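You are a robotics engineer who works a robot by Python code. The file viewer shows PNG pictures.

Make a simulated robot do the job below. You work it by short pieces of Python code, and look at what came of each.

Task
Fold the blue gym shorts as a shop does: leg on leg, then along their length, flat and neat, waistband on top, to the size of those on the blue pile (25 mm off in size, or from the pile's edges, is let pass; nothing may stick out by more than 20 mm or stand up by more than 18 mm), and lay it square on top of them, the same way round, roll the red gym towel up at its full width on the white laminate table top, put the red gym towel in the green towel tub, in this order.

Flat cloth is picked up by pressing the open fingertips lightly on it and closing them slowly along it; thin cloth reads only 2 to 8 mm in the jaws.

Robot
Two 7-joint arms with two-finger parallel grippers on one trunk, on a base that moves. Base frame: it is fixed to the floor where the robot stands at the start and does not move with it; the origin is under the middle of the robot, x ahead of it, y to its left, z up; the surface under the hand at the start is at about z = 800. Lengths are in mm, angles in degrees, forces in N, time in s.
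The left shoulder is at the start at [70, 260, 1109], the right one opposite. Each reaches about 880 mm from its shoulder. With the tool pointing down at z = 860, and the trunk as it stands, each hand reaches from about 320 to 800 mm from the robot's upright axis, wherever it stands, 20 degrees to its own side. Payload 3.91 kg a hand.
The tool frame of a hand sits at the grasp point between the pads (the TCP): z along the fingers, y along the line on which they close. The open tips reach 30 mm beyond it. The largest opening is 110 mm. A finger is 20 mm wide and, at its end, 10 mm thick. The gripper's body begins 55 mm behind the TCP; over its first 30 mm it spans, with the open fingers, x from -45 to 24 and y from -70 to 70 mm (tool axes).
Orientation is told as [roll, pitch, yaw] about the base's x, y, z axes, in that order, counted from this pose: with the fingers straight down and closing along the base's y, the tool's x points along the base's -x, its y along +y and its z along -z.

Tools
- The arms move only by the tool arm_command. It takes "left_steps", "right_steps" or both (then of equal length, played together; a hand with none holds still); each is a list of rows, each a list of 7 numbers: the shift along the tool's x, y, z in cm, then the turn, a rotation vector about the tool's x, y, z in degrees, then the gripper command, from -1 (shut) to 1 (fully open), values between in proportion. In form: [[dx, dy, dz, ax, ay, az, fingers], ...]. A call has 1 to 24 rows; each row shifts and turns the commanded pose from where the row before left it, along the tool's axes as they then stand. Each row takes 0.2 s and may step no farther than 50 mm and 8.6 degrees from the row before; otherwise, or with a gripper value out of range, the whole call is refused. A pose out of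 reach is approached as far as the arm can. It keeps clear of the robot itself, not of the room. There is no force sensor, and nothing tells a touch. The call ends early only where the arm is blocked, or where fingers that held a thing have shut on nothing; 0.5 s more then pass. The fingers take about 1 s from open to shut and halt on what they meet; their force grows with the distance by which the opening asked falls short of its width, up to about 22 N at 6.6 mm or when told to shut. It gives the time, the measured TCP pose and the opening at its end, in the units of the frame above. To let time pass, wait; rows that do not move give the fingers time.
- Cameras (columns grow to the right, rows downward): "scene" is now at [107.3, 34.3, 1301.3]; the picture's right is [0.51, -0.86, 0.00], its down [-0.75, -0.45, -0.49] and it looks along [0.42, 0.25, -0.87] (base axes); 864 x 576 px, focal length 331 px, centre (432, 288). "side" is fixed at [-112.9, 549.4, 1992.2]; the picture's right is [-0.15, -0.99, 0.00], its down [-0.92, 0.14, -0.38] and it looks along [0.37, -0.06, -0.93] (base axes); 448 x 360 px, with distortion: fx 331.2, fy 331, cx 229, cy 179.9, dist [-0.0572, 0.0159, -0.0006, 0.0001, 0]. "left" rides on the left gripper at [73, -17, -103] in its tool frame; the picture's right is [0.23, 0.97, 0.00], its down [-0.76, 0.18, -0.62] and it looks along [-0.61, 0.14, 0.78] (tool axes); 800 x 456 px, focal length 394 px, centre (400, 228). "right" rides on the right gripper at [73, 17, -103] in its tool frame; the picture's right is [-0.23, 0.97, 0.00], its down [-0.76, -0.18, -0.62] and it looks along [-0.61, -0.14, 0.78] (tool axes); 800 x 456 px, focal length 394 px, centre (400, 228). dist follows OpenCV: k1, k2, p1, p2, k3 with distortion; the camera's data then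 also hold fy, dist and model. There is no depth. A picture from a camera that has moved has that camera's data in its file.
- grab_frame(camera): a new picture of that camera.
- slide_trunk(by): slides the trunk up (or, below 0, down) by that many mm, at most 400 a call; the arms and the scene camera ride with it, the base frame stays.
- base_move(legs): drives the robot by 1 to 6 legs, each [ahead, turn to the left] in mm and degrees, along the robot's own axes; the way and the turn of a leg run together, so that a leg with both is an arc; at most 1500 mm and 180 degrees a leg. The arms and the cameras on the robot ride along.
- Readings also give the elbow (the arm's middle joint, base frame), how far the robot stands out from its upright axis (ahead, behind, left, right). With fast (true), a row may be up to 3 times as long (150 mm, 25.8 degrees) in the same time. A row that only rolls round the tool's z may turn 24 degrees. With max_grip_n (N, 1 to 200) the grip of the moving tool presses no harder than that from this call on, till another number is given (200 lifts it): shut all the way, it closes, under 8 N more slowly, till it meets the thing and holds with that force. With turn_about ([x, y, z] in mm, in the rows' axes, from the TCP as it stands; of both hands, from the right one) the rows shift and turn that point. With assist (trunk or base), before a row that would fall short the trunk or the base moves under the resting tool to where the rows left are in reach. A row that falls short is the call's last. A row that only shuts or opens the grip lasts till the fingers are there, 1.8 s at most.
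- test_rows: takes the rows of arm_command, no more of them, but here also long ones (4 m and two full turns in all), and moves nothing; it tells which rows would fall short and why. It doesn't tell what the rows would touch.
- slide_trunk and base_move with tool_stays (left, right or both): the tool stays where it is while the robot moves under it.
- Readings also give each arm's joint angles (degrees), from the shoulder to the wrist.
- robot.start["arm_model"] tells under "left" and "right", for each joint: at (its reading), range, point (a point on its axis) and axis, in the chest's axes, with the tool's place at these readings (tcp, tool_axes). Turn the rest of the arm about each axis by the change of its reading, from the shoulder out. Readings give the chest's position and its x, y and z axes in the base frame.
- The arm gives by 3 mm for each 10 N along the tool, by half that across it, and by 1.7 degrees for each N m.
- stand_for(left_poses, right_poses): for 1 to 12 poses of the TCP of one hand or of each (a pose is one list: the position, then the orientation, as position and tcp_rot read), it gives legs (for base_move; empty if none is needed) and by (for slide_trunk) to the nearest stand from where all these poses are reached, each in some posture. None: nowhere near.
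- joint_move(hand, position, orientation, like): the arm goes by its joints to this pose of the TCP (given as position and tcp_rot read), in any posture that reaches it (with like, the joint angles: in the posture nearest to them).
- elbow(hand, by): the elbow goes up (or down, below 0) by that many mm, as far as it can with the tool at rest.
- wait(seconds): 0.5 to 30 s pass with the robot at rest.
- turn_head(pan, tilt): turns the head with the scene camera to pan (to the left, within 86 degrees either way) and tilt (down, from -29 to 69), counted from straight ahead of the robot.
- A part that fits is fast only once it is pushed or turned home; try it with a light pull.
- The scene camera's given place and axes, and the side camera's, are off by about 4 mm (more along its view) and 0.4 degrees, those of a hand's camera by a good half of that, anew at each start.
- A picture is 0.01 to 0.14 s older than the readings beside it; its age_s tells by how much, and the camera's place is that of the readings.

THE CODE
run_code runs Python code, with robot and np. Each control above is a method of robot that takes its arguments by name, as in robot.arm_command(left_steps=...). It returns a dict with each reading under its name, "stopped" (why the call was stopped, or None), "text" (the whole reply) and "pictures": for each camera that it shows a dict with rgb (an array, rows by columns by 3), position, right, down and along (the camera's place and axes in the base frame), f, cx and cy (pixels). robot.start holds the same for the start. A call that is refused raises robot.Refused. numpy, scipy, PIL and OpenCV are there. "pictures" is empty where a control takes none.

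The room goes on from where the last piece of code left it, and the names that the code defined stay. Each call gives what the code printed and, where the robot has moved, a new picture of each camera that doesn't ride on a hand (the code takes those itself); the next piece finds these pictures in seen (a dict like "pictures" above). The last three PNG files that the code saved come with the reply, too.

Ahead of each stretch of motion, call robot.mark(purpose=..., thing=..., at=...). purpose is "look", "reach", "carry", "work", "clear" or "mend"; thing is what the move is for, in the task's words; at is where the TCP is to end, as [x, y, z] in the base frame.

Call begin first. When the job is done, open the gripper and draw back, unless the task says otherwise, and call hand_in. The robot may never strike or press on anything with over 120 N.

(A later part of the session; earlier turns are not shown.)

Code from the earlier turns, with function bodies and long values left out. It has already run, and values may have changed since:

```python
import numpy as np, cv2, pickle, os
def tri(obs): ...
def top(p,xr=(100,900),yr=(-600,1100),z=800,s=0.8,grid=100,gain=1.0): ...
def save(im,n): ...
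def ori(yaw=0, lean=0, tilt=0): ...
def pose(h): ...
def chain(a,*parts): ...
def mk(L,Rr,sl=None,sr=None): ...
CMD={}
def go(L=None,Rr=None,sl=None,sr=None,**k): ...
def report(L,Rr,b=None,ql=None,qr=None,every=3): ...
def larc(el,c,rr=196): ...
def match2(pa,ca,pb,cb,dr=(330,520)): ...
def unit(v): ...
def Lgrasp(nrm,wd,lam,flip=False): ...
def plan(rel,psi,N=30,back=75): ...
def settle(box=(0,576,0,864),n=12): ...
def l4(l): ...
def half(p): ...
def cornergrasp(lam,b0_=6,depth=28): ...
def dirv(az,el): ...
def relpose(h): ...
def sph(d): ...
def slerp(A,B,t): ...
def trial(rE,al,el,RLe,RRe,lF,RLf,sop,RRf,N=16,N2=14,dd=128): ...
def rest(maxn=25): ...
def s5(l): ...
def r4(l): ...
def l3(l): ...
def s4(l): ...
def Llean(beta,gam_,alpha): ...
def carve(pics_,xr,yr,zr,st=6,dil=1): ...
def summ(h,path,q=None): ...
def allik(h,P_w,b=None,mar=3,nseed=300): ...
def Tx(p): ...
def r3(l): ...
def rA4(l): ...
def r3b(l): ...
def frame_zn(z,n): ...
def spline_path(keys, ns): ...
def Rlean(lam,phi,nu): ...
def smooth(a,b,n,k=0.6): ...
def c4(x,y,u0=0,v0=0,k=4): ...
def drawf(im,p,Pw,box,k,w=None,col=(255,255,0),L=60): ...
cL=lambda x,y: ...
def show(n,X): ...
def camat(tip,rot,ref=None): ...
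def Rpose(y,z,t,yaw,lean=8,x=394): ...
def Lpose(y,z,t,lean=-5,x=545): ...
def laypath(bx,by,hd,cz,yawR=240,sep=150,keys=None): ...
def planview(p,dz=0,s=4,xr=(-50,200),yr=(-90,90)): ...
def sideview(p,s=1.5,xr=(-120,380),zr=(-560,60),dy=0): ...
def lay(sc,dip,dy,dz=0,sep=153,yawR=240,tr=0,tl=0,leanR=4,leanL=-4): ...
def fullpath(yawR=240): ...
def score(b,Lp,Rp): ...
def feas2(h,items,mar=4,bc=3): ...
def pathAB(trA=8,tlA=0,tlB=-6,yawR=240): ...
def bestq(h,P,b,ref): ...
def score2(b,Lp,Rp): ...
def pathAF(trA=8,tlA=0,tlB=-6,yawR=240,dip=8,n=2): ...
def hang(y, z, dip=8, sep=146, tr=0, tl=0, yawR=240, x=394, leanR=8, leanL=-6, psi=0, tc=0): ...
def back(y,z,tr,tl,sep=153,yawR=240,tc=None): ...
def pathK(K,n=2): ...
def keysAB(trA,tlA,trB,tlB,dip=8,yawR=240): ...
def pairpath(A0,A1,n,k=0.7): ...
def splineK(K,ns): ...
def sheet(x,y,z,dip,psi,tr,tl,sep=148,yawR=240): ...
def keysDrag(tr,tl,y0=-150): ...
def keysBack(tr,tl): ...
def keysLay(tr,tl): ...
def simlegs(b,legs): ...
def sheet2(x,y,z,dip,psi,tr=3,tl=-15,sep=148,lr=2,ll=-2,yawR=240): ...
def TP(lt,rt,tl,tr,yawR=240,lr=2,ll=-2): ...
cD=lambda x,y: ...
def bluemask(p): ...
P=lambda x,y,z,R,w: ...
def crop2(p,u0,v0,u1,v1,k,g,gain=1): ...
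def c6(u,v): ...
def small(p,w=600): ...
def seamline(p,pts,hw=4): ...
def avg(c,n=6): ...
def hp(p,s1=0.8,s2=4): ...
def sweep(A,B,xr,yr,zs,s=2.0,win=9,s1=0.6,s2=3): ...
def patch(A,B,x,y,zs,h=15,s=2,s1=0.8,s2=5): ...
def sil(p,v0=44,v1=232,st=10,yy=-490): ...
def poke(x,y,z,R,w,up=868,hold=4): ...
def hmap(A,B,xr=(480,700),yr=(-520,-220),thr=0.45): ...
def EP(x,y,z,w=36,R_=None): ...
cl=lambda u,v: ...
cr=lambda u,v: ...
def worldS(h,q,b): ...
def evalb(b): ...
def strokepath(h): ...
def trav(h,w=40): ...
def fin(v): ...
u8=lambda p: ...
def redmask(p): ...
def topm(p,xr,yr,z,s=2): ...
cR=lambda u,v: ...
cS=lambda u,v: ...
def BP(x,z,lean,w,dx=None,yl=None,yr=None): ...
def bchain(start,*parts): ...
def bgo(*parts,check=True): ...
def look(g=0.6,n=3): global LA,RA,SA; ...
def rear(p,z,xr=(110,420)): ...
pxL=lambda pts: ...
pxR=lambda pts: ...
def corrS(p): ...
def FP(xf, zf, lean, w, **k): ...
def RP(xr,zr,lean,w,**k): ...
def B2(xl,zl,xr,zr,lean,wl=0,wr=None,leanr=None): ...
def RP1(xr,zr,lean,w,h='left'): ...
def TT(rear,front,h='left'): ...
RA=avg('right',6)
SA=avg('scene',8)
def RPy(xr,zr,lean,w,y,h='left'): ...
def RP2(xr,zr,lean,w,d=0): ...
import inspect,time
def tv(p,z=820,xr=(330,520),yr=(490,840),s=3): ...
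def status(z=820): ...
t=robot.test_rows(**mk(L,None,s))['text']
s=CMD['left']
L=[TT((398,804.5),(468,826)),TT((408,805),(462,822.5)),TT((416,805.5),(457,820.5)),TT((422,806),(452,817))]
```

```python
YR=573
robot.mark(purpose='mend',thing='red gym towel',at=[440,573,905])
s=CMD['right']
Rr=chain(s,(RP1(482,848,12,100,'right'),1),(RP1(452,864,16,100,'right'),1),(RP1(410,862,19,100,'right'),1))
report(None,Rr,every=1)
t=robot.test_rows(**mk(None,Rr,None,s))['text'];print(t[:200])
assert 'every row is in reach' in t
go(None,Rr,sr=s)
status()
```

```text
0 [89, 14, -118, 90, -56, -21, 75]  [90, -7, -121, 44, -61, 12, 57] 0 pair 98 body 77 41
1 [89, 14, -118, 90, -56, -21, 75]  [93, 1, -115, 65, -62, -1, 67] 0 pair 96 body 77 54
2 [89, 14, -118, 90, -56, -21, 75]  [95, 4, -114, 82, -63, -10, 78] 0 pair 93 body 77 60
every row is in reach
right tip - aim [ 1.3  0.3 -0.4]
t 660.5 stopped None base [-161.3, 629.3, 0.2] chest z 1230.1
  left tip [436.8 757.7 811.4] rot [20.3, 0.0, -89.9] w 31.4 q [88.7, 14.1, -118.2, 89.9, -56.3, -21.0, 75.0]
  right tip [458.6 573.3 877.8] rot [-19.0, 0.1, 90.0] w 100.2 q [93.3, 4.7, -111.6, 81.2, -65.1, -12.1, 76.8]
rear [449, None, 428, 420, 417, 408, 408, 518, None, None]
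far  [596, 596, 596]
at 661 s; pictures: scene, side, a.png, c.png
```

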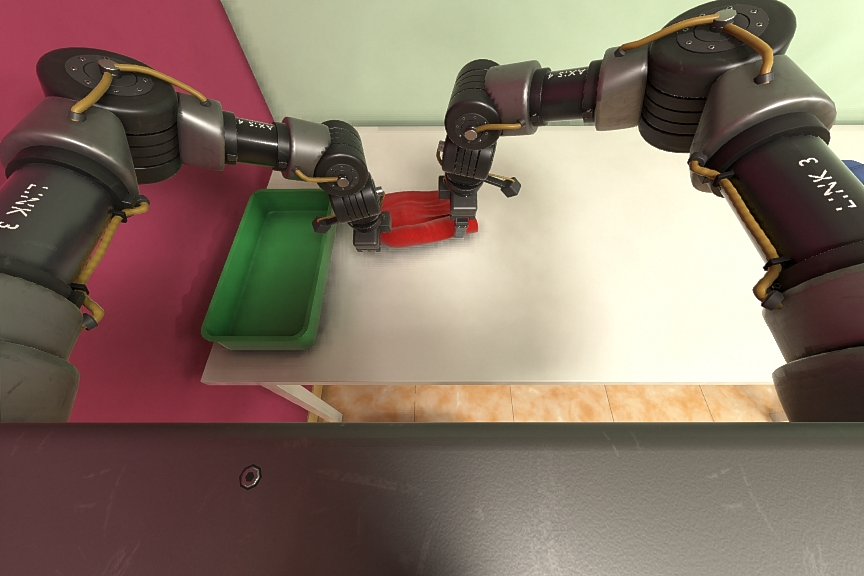

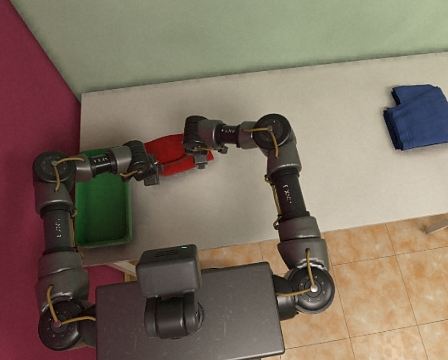

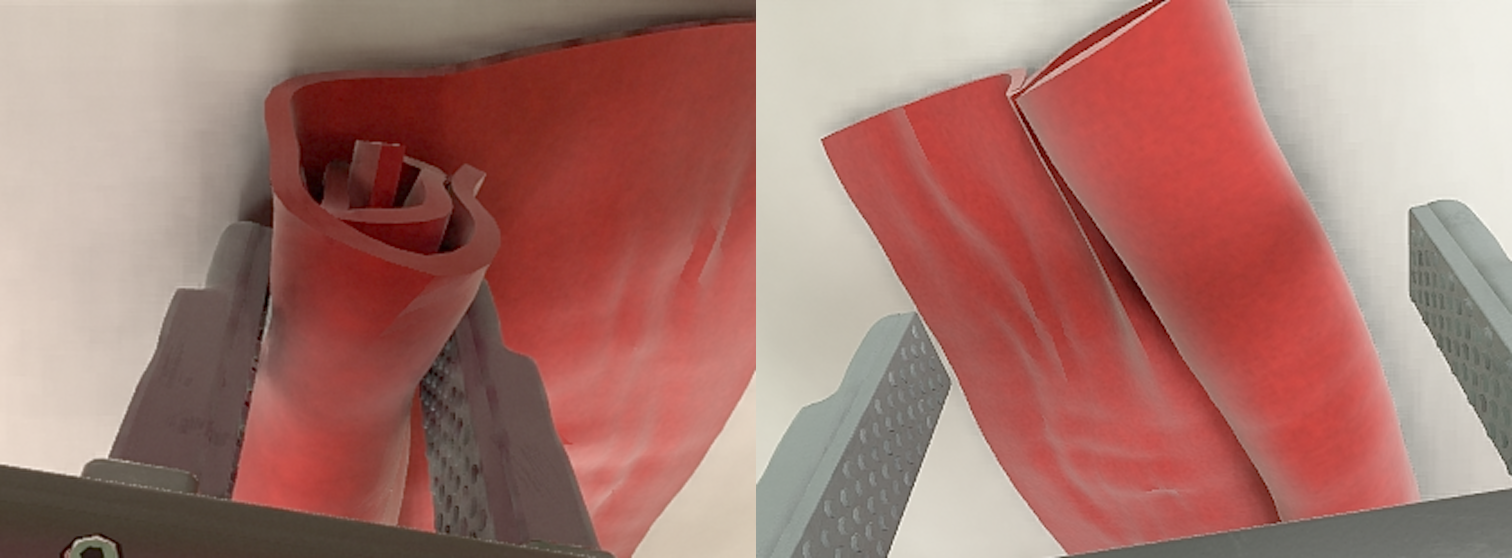

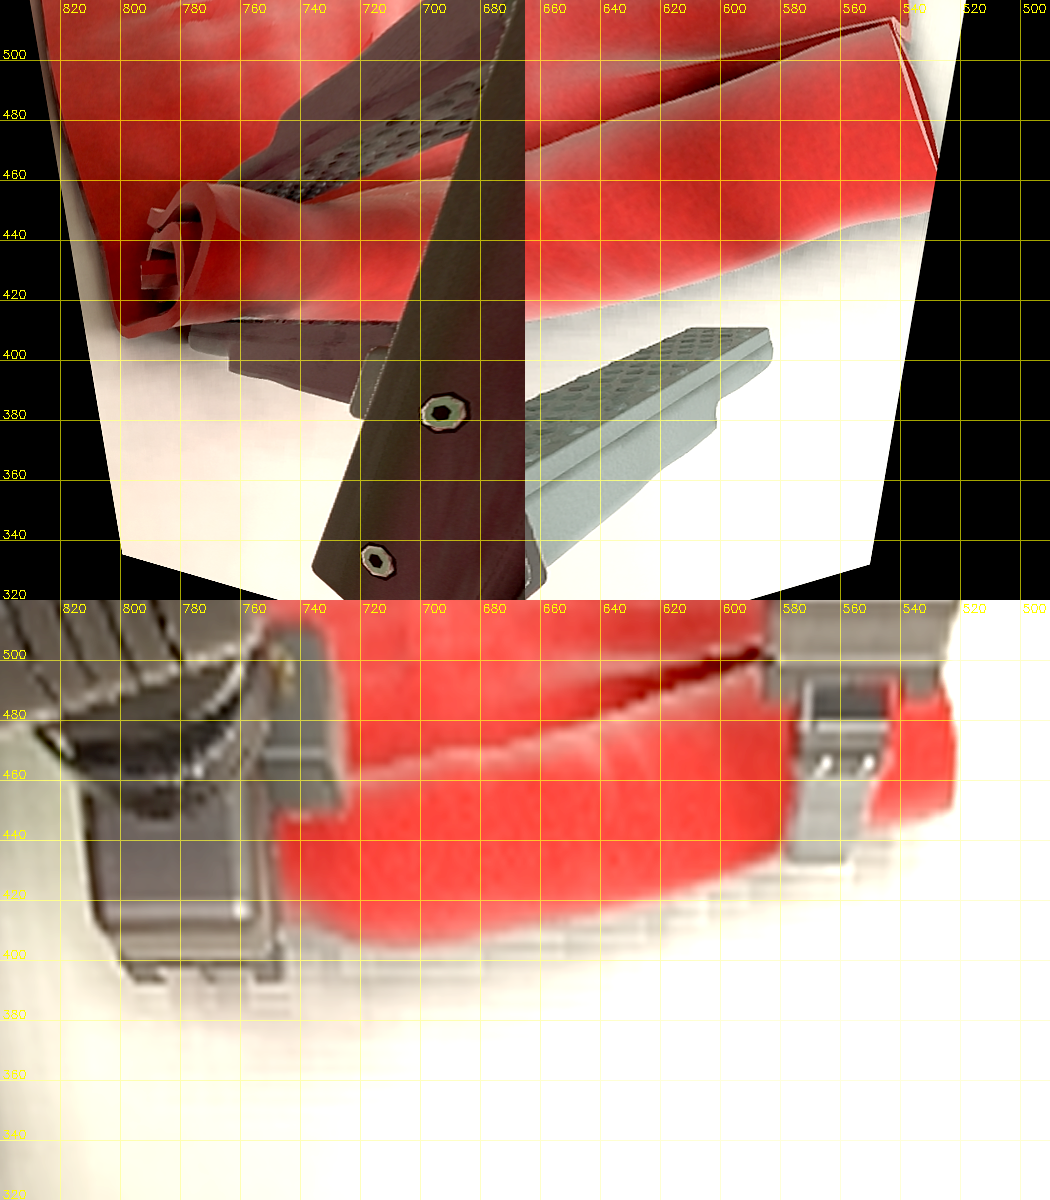

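```python
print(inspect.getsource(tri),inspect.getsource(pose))
p1,R1=pose('right')
R0=ori(90.1,9.65,0); p0=np.array([533.6,568,836.5])-30*R0[:,2]
M=R0@R1.T
RP_=dict(RA); RP_['position']=p0+M@(np.array(RA['position'])-p1)
for k in('right','down','along'): RP_[k]=M@np.array(RA[k])
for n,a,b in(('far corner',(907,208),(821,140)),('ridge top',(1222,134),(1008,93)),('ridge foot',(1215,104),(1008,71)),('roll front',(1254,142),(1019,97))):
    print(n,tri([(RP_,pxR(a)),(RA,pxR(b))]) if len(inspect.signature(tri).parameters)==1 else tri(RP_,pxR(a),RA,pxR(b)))
save(crop2(RA,260,0,460,140,7,0.6,1.2),'b.png')
```

```text
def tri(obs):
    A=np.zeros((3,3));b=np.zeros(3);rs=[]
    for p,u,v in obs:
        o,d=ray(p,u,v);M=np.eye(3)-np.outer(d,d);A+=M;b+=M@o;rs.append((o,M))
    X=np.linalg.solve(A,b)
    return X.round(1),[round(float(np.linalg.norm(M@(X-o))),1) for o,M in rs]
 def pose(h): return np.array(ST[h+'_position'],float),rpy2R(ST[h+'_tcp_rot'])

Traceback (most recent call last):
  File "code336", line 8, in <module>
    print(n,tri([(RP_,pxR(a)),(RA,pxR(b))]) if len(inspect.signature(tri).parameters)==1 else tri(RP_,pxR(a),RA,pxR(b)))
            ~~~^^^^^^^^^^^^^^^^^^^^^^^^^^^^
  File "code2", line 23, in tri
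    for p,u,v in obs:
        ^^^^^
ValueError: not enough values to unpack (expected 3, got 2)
at 661 s; pictures: none, as the robot has not moved
```

```python
for n,a,b in(('far corner',(907,208),(821,140)),('ridge top',(1222,134),(1008,93)),('ridge foot',(1215,104),(1008,71)),('roll front',(1254,142),(1019,97))):
    print(n,tri([(RP_,*pxR(a)),(RA,*pxR(b))]))
save(crop2(RA,260,0,460,140,7,0.6,1.2),'b.png')
```

```text
far corner (array([598.8, 550. , 808.1]), [0.1, 0.1])
ridge top (array([516.4, 542.9, 816.1]), [0.0, 0.0])
ridge foot (array([517.6, 538.5, 810.4]), [0.1, 0.1])
roll front (array([509.4, 543.1, 822.5]), [0.3, 0.3])
at 661 s; pictures: b.png
```

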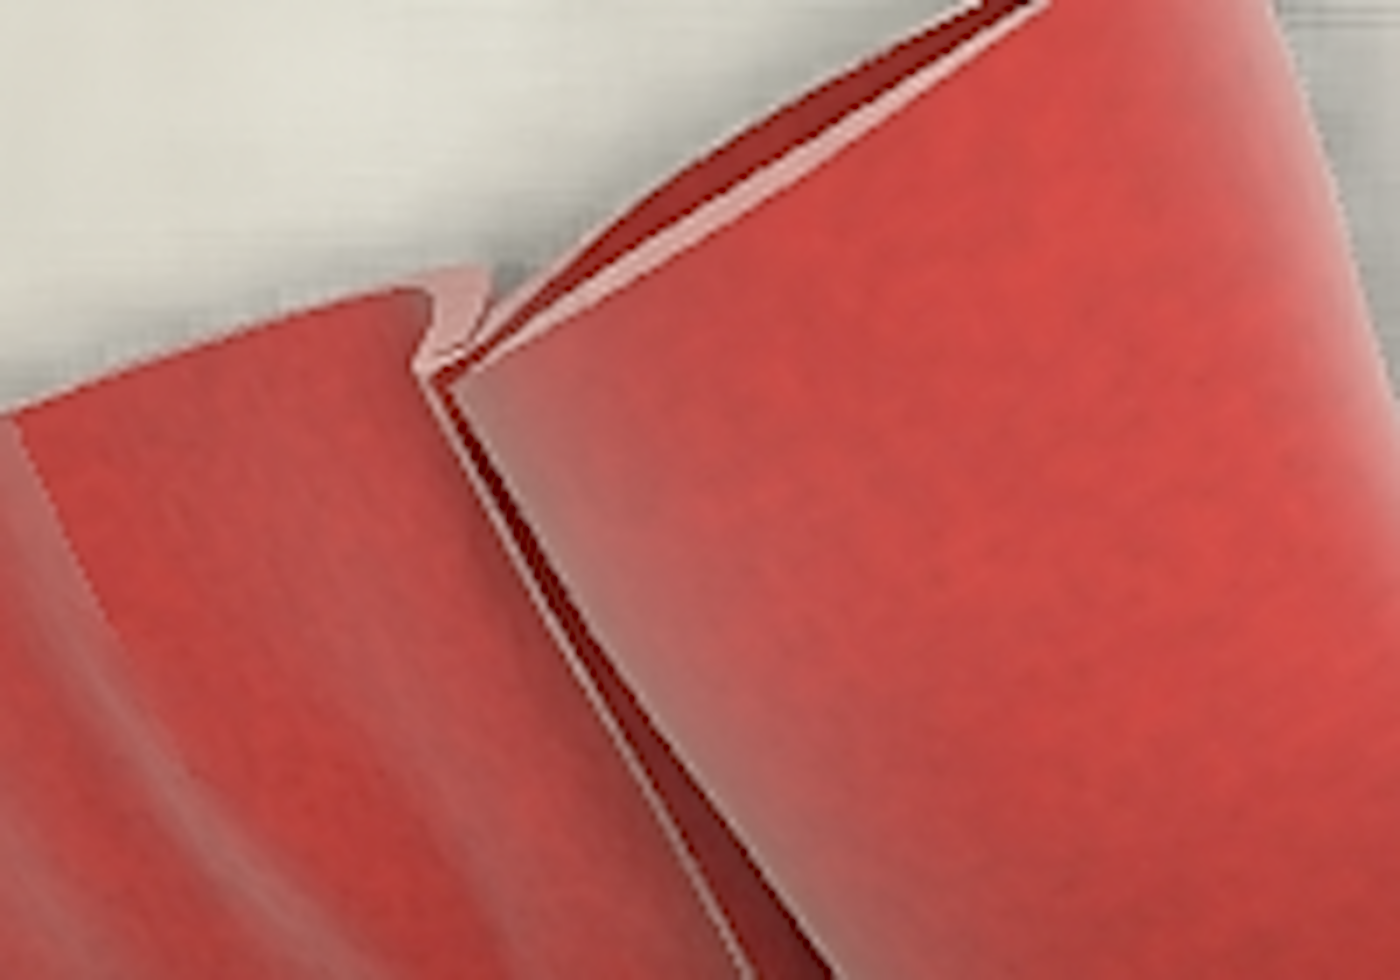

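```python
robot.mark(purpose='mend',thing='red gym towel',at=[457,573,840])
s=CMD['right']; h='right'
Rr=chain(s,(RP1(417,835,20,98,h),1),(RP1(422,815,20,96,h),1),(RP1(427,805,20,92,h),1))
Rr+=[TT((438,804.5),(510,828),h),TT((445,805),(501,823.5),h),TT((450,805.5),(492,821),h),TT((453,806),(483,817),h)]
Rr.append(Rr[-1])
report(None,Rr,every=2)
t=robot.test_rows(**mk(None,Rr,None,s))['text'];print(t[:200])
assert 'every row is in reach' in t
go(None,Rr,sr=s)
status()
```

```text
0 [89, 14, -118, 90, -56, -21, 75]  [91, 4, -115, 79, -61, -14, 76] 0 pair 92 body 78 60
2 [89, 14, -118, 90, -56, -21, 75]  [87, 3, -115, 74, -59, -15, 72] 0 pair 90 body 78 58
4 [89, 14, -118, 90, -56, -21, 75]  [86, 3, -113, 70, -60, -13, 69] 0 pair 91 body 78 57
6 [89, 14, -118, 90, -56, -21, 75]  [85, 4, -112, 73, -60, -17, 70] 0 pair 89 body 78 59
7 [89, 14, -118, 90, -56, -21, 75]  [85, 4, -112, 73, -60, -18, 70] 0 pair 89 body 78 59
every row is in reach
right tip - aim [ 0.2 -0.2  0. ]
t 662.5 stopped None base [-161.3, 629.3, 0.2] chest z 1230.1
  left tip [436.5 757.8 811.6] rot [20.3, 0.0, -89.9] w 31.4 q [88.6, 14.1, -118.2, 89.9, -56.3, -21.0, 75.0]
  right tip [468.2 572.8 811.5] rot [-20.1, -0.2, 90.0] w 31.2 q [86.0, 3.4, -114.5, 73.9, -58.6, -16.2, 71.3]
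rear [None, None, 444, 428, 420, 412, 412, 518, None, None]
far  [596, 596, 596]
at 663 s; pictures: scene, side, a.png, c.png
```

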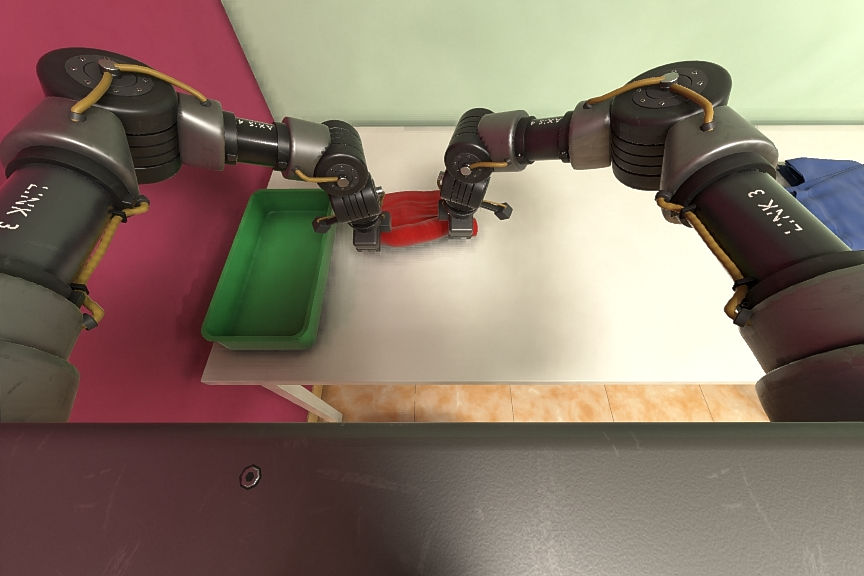

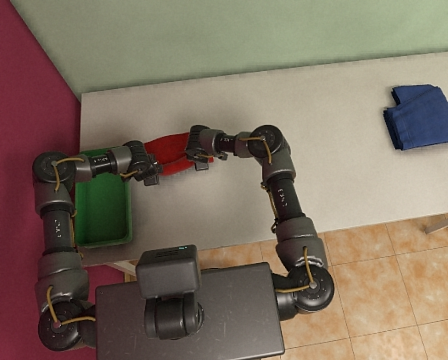

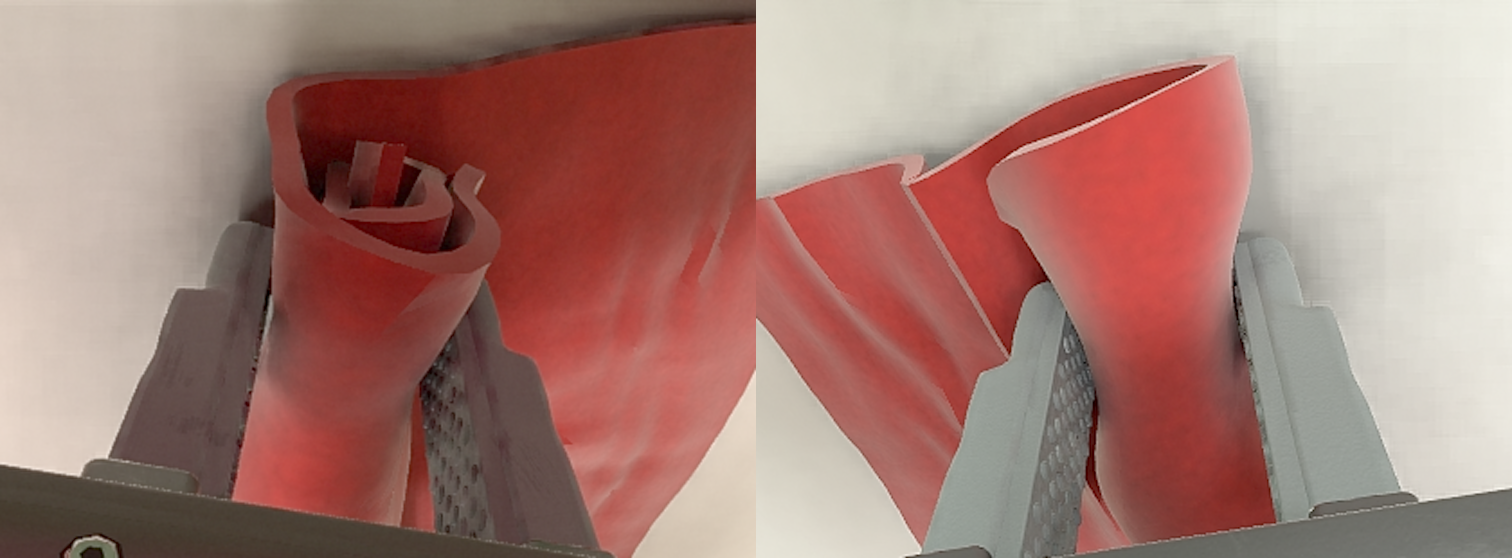

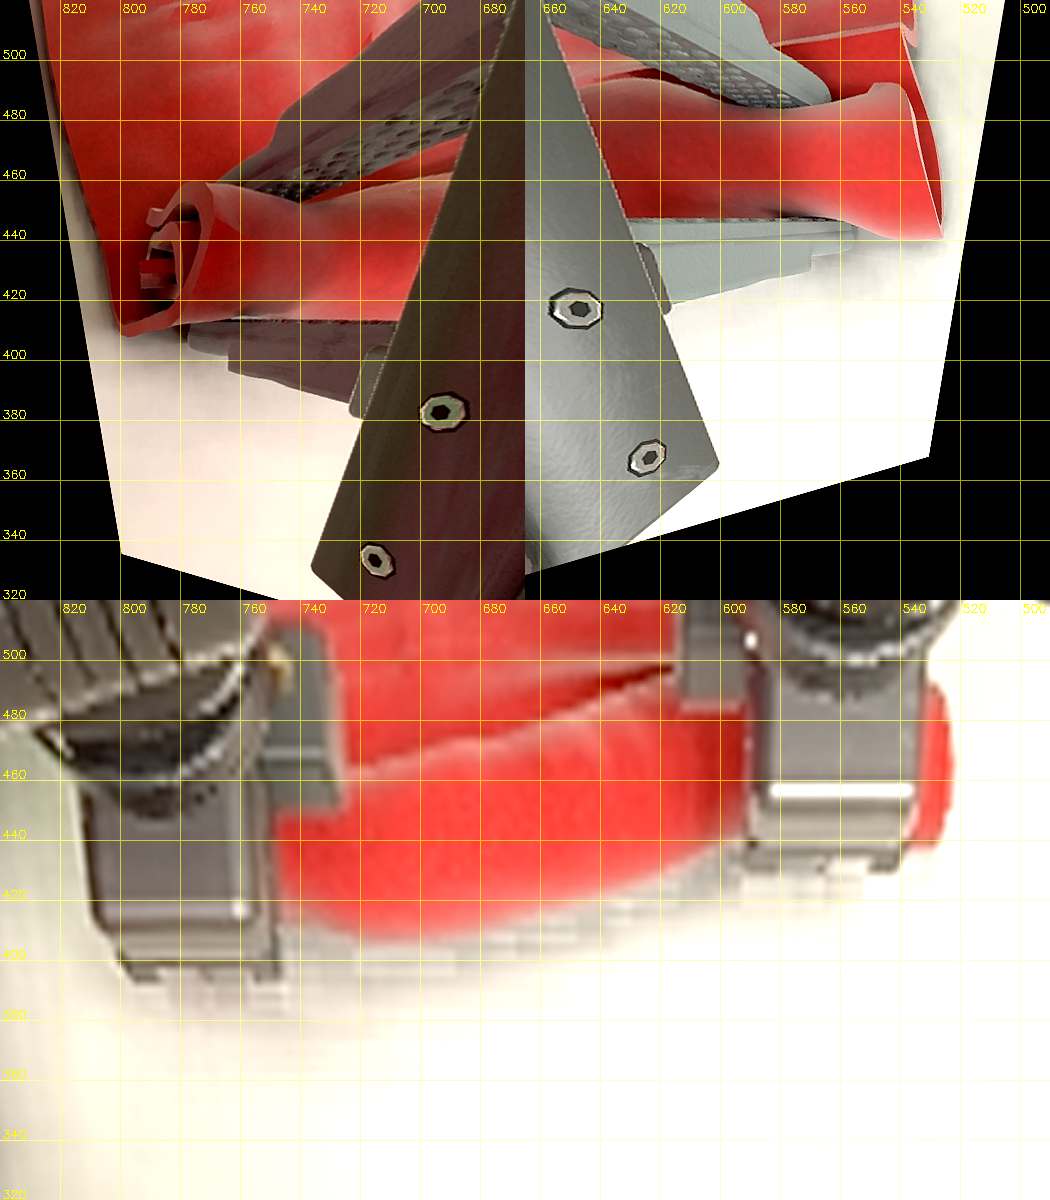

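```python
YL,YR=758.5,571.5
def M2(xl,xr,z,lean,w): return (P(xl,YL,z,ori(270,lean,0),w),P(xr,YR,z,ori(90,lean,0),w))
parts=[(M2(424,440,817,14,32),1),(M2(385,385,819,0,32),3),(M2(335,335,821,-16,32),2),(M2(290,290,824,-32,32),2),(M2(255,255,827,-45,32),2)]
s=(CMD['left'],CMD['right']); L,Rr=bchain(s,*parts)
report(L,Rr,every=2)
t=robot.test_rows(**mk(L,Rr,*s))['text'];print(t[:600])
assert 'every row is in reach' in t
robot.mark(purpose='work',thing='red gym towel',at=[276,665,848])
go(L,Rr,sl=s[0],sr=s[1])
status()
```

```text
0 [89, 14, -116, 88, -60, -13, 73] 0 [87, 4, -113, 76, -62, -11, 73] 0 pair 88 body 77 59
2 [90, 13, -117, 86, -62, -2, 73] 0 [89, 3, -116, 77, -63, 0, 76] 0 pair 87 body 75 58
4 [92, 11, -120, 82, -63, 13, 72] 0 [91, 1, -120, 76, -63, 16, 76] 0 pair 87 body 72 55
6 [92, 7, -125, 77, -64, 32, 69] 0 [91, -2, -125, 70, -64, 35, 73] 0 pair 87 body 65 49
8 [90, 2, -132, 70, -67, 49, 64] 0 [89, -7, -132, 63, -65, 53, 68] 0 pair 87 body 58 42
9 [88, 0, -135, 67, -69, 56, 60] 0 [87, -9, -136, 60, -67, 62, 64] 0 pair 87 body 53 37
every row is in reach
left tip - aim [-0.3  0.6 -0.3]
right tip - aim [ 0.7 -0.2 -0.4]
t 665.0 stopped None base [-161.3, 629.3, 0.2] chest z 1230.4
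  left tip [254.7 759.1 826.7] rot [-45.0, -0.1, -89.9] w 30.7 q [87.1, 0.9, -131.6, 65.9, -73.0, 54.1, 57.2]
  right tip [255.7 571.3 826.6] rot [45.3, -0.1, 89.8] w 30.6 q [85.5, -9.7, -133.7, 56.0, -73.3, 60.6, 58.4]
rear [242, None, 247, 242, 238, 236, 236, 232, 232, 294]
far  [399, 399, 396]
at 665 s; pictures: scene, side, a.png, c.png
```

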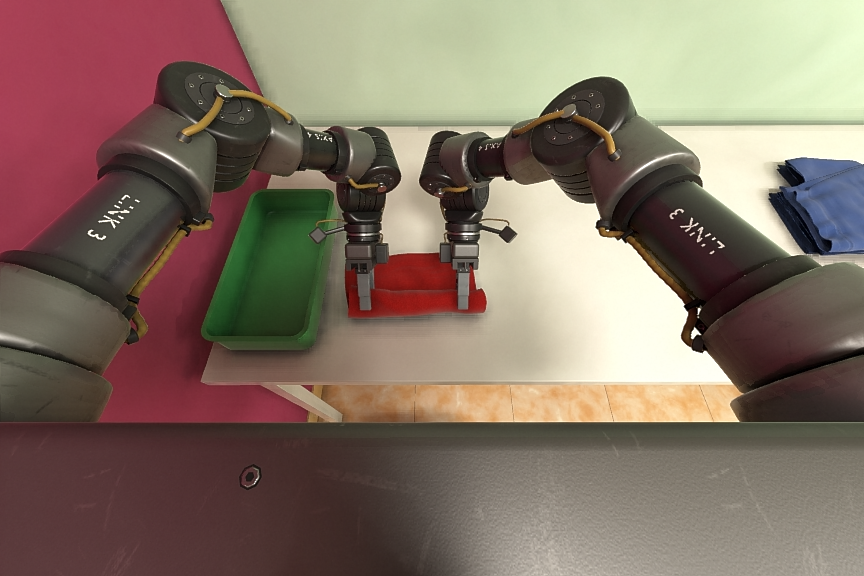

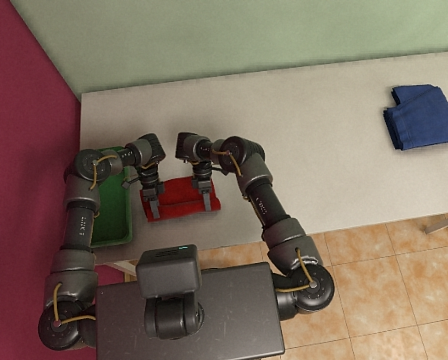

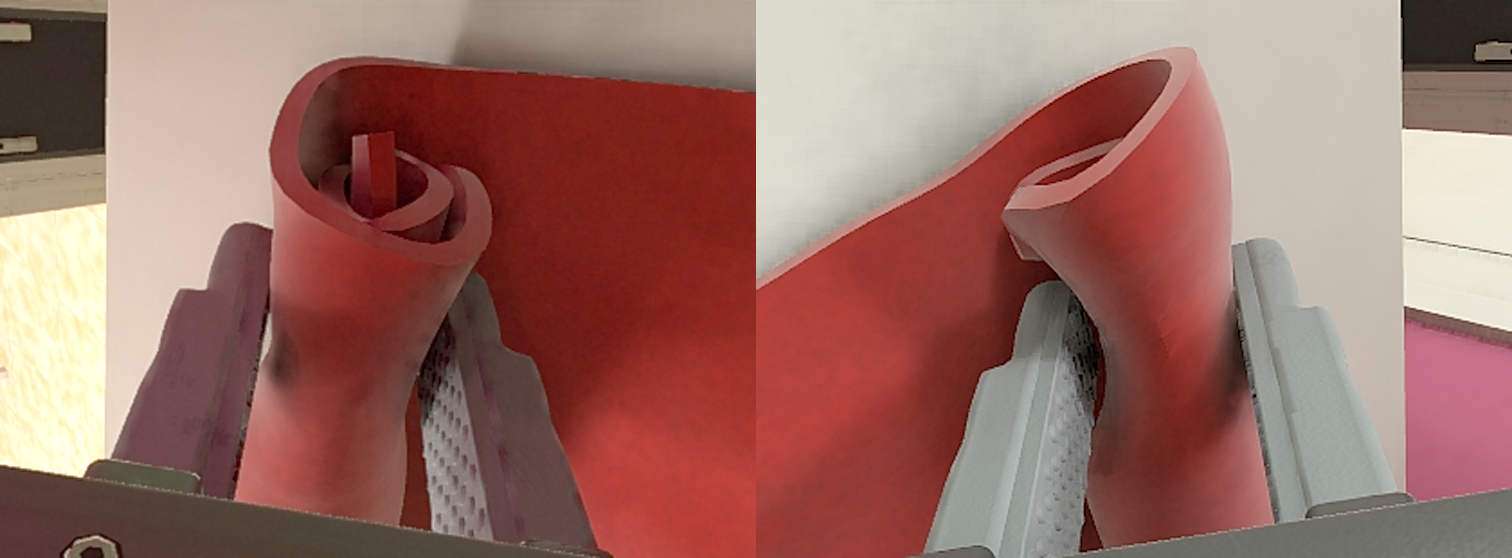

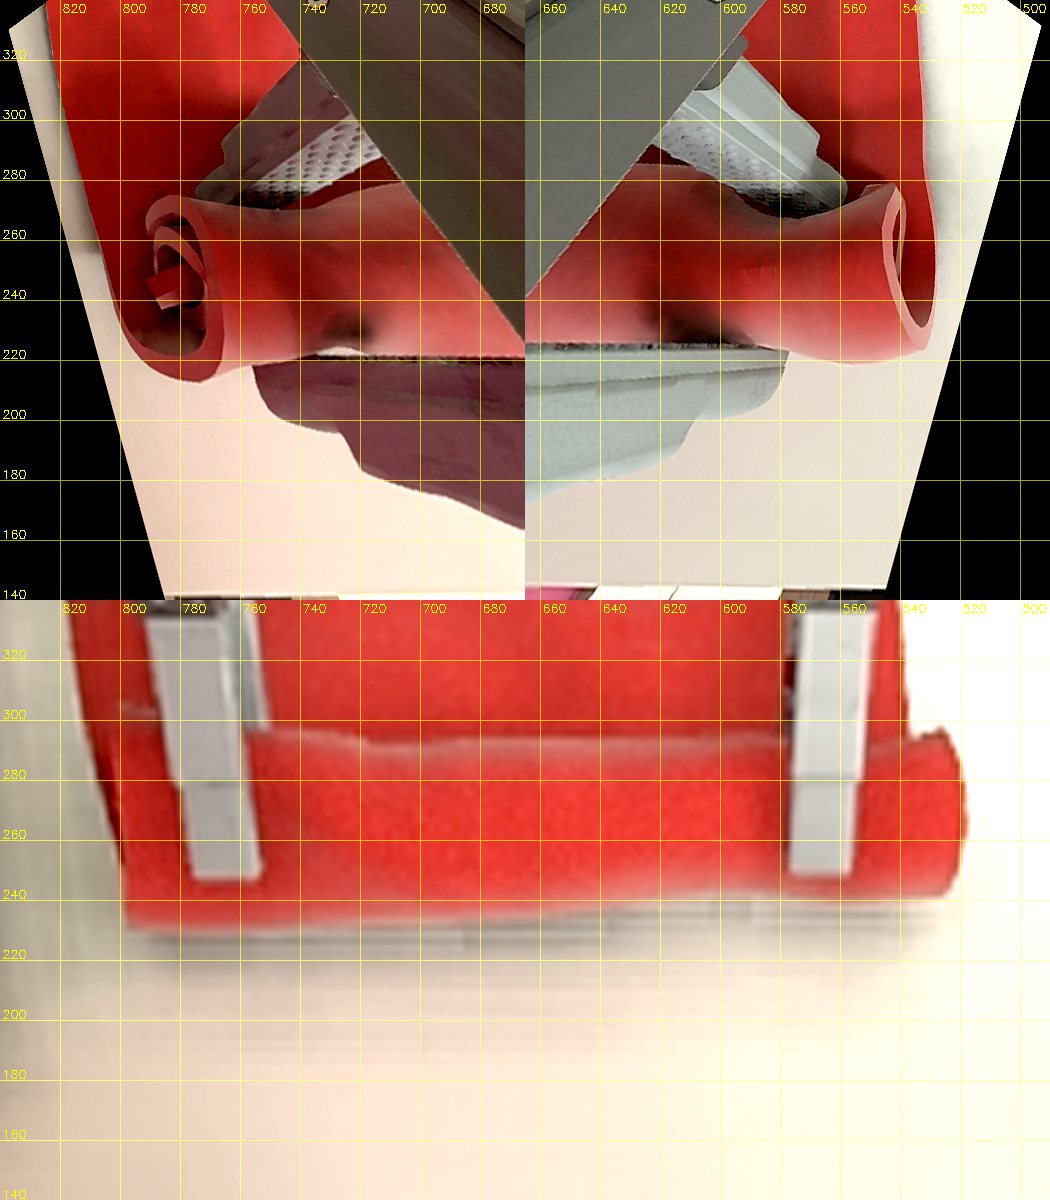

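```python
def T2(r,f): return (TT(r,f,'left'),TT(r,f,'right'))
parts=[(T2((248,837),(279,811)),1),(T2((256,836),(302,810)),1),(T2((268,836.5),(330,813)),1),(T2((284,836.5),(360,820)),1),(T2((302,836),(392,829)),1)]
print([(round(np.degrees(np.arcsin(p[0][0][1][0,2]))),round(p[0][0][2])) for p in parts])
s=(CMD['left'],CMD['right']); L,Rr=bchain(s,*parts)
t=robot.test_rows(**mk(L,Rr,*s))['text'];print(t[:600])
assert 'every row is in reach' in t
robot.mark(purpose='work',thing='red gym towel',at=[349,665,862])
go(L,Rr,sl=s[0],sr=s[1])
status()
```

```text
[(-40, 40), (-29, 53), (-21, 66), (-12, 78), (-4, 90)]
every row is in reach
Traceback (most recent call last):
  File "code340", line 8, in <module>
    go(L,Rr,sl=s[0],sr=s[1])
    ~~^^^^^^^^^^^^^^^^^^^^^^
  File "code12", line 48, in go
    kw=mk(L,Rr,sl,sr);r=upd(robot.arm_command(**kw,**k))
                            ~~~~~~~~~~~~~~~~~^^^^^^^^^^
Refused: row 2 steps farther than a row can; nothing moved
at 665 s; pictures: scene, side
```

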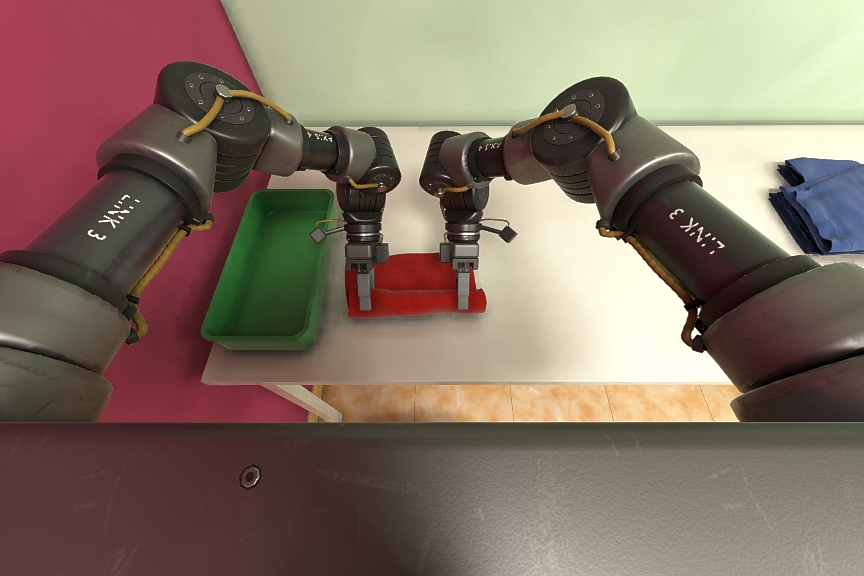

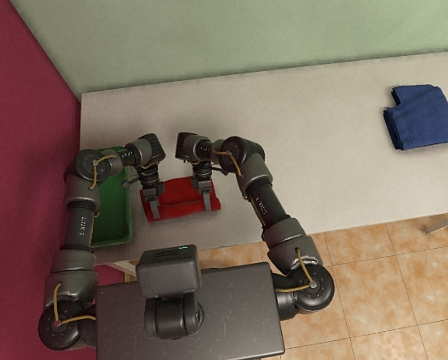

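```python
parts=[(RP2(248,837,-39,40),1),(RP2(254,836,-31.5,50),1),(RP2(263,836,-24,61),1),(RP2(274,836.5,-17,72),1),(RP2(287,836.5,-10,82),1),(RP2(302,836,-4,92),1)]
print([round(p[0][0][0][2]+p[0][0][2]/2*p[0][0][1][0,2],1) for p in parts])
robot.mark(purpose='work',thing='red gym towel',at=[350,665,862])
bgo(*parts)
status()
```

```text
[np.float64(811.8), np.float64(809.9), np.float64(811.2), np.float64(815.4), np.float64(822.3), np.float64(829.6)]
left tip - aim [-0.1  0.8 -0.2]
right tip - aim [ 0.8 -0.6  0.1]
t 667.0 stopped None base [-161.3, 629.3, 0.2] chest z 1229.5
  left tip [347.8 759.3 832.6] rot [-4.1, 0.1, -90.0] w 92.0 q [94.1, 13.0, -119.9, 92.1, -61.8, 7.0, 78.8]
  right tip [348.7 570.9 832.9] rot [4.2, 0.0, 89.9] w 91.5 q [92.6, 3.5, -117.7, 84.8, -63.4, 9.1, 81.9]
rear [272, 270, 268, 265, 266, 266, 268, 268, 265, 346]
far  [444, 446, 445]
at 667 s; pictures: scene, side, a.png, c.png
```

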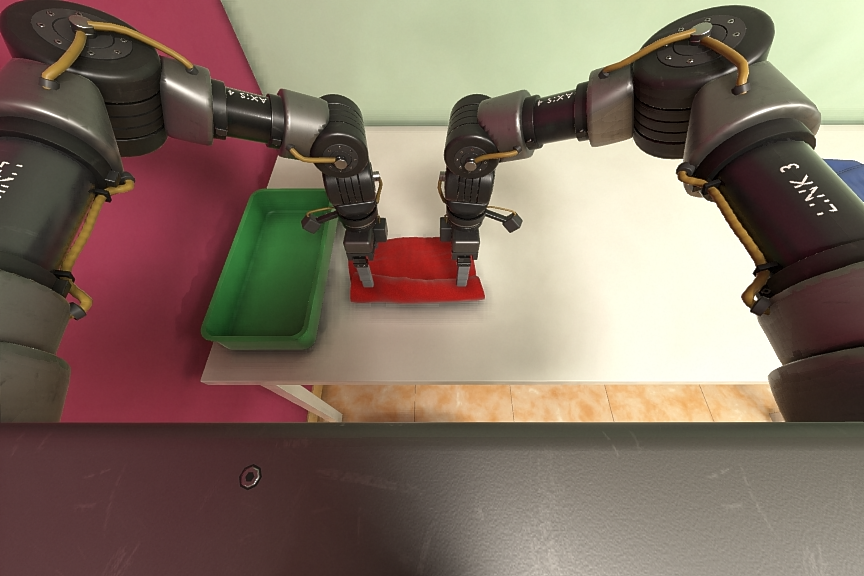

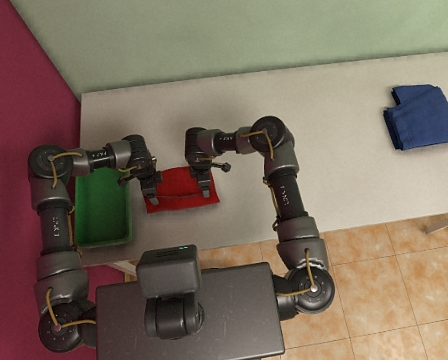

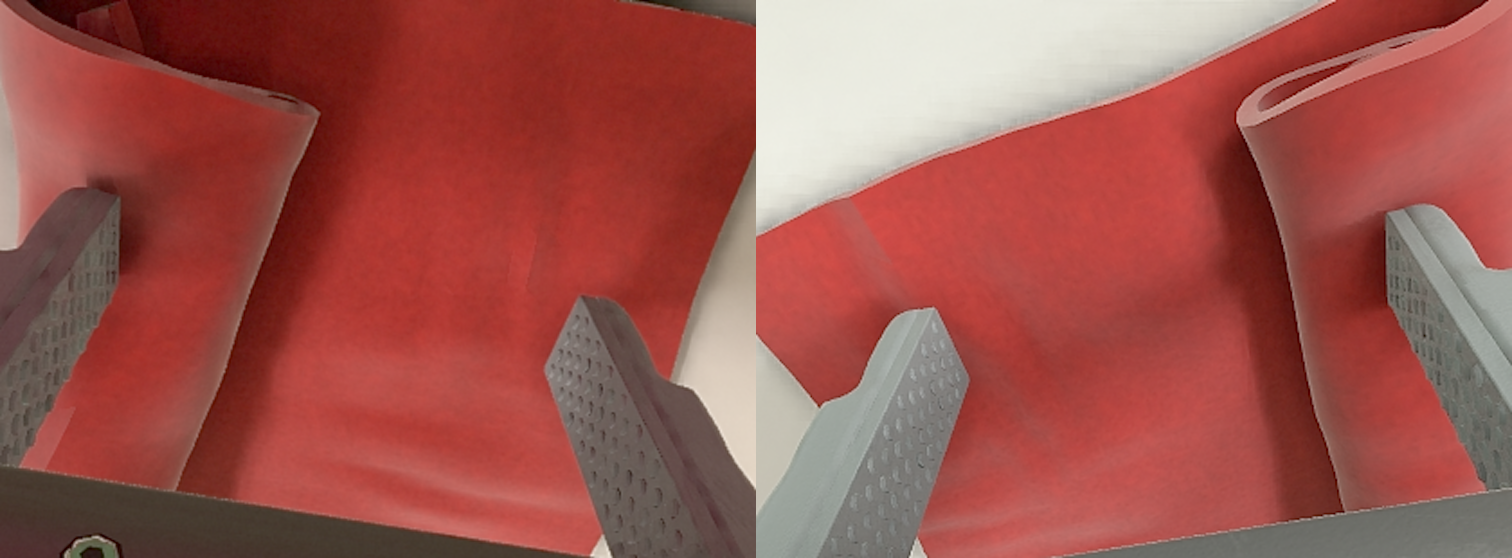

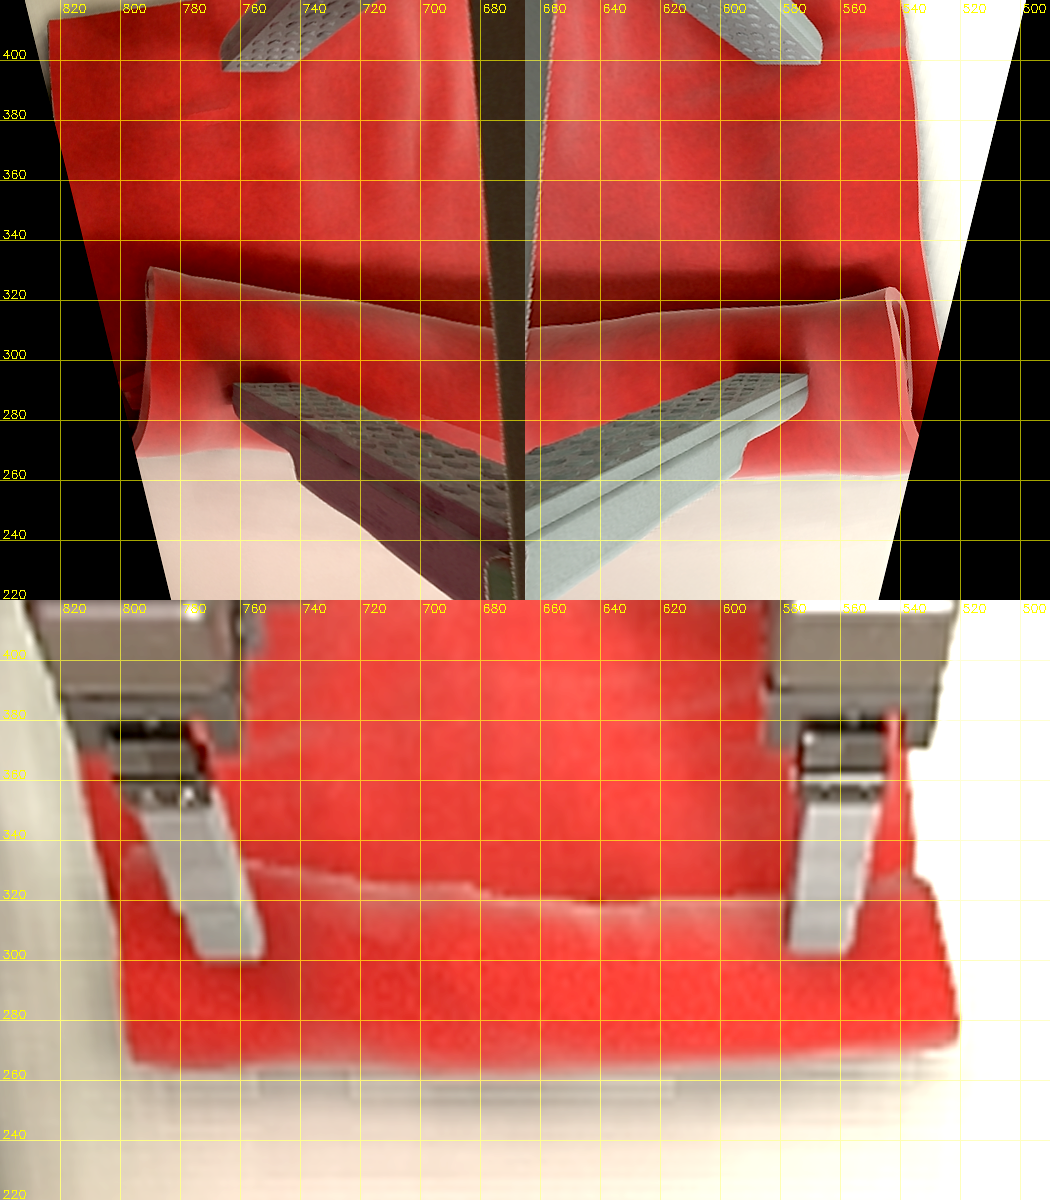

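```python
robot.mark(purpose='reach',thing='red gym towel',at=[425,675,892])
s=(CMD['left'],CMD['right'])
def Q2(xl,xr,yl,yr,z,lean,w,dl=0,dr=0): return (P(xl,yl,z,ori(270+dl,lean,0),w),P(xr,yr,z,ori(90+dr,lean,0),w))
bgo((Q2(352,352,758.5,571.5,852,-3,84),1),(Q2(385,388,763,580,864,-1,68),1),(Q2(415,422,768,590,858,0,52),1))
status(803)
save(top(corrS(SA),(150,520),(470,900),803,2.4,20),'b.png')
```

```text
left tip - aim [0.2 0.4 0.1]
right tip - aim [ 0.4 -0.  -0.4]
t 668.1 stopped None base [-161.3, 629.3, 0.2] chest z 1229.3
  left tip [415.2 768.4 858.1] rot [0.0, 0.0, -90.0] w 52.3 q [96.5, 11.5, -120.5, 80.9, -62.0, 10.7, 70.3]
  right tip [422.4 590.  857.6] rot [0.3, -0.1, 89.9] w 52.0 q [95.1, -3.1, -121.1, 67.4, -62.4, 16.6, 73.2]
rear [236, 236, 234, 230, 228, 228, 226, 226, 228, 334]
far  [444, 444, 444]
at 669 s; pictures: scene, side, a.png, c.png, b.png
```

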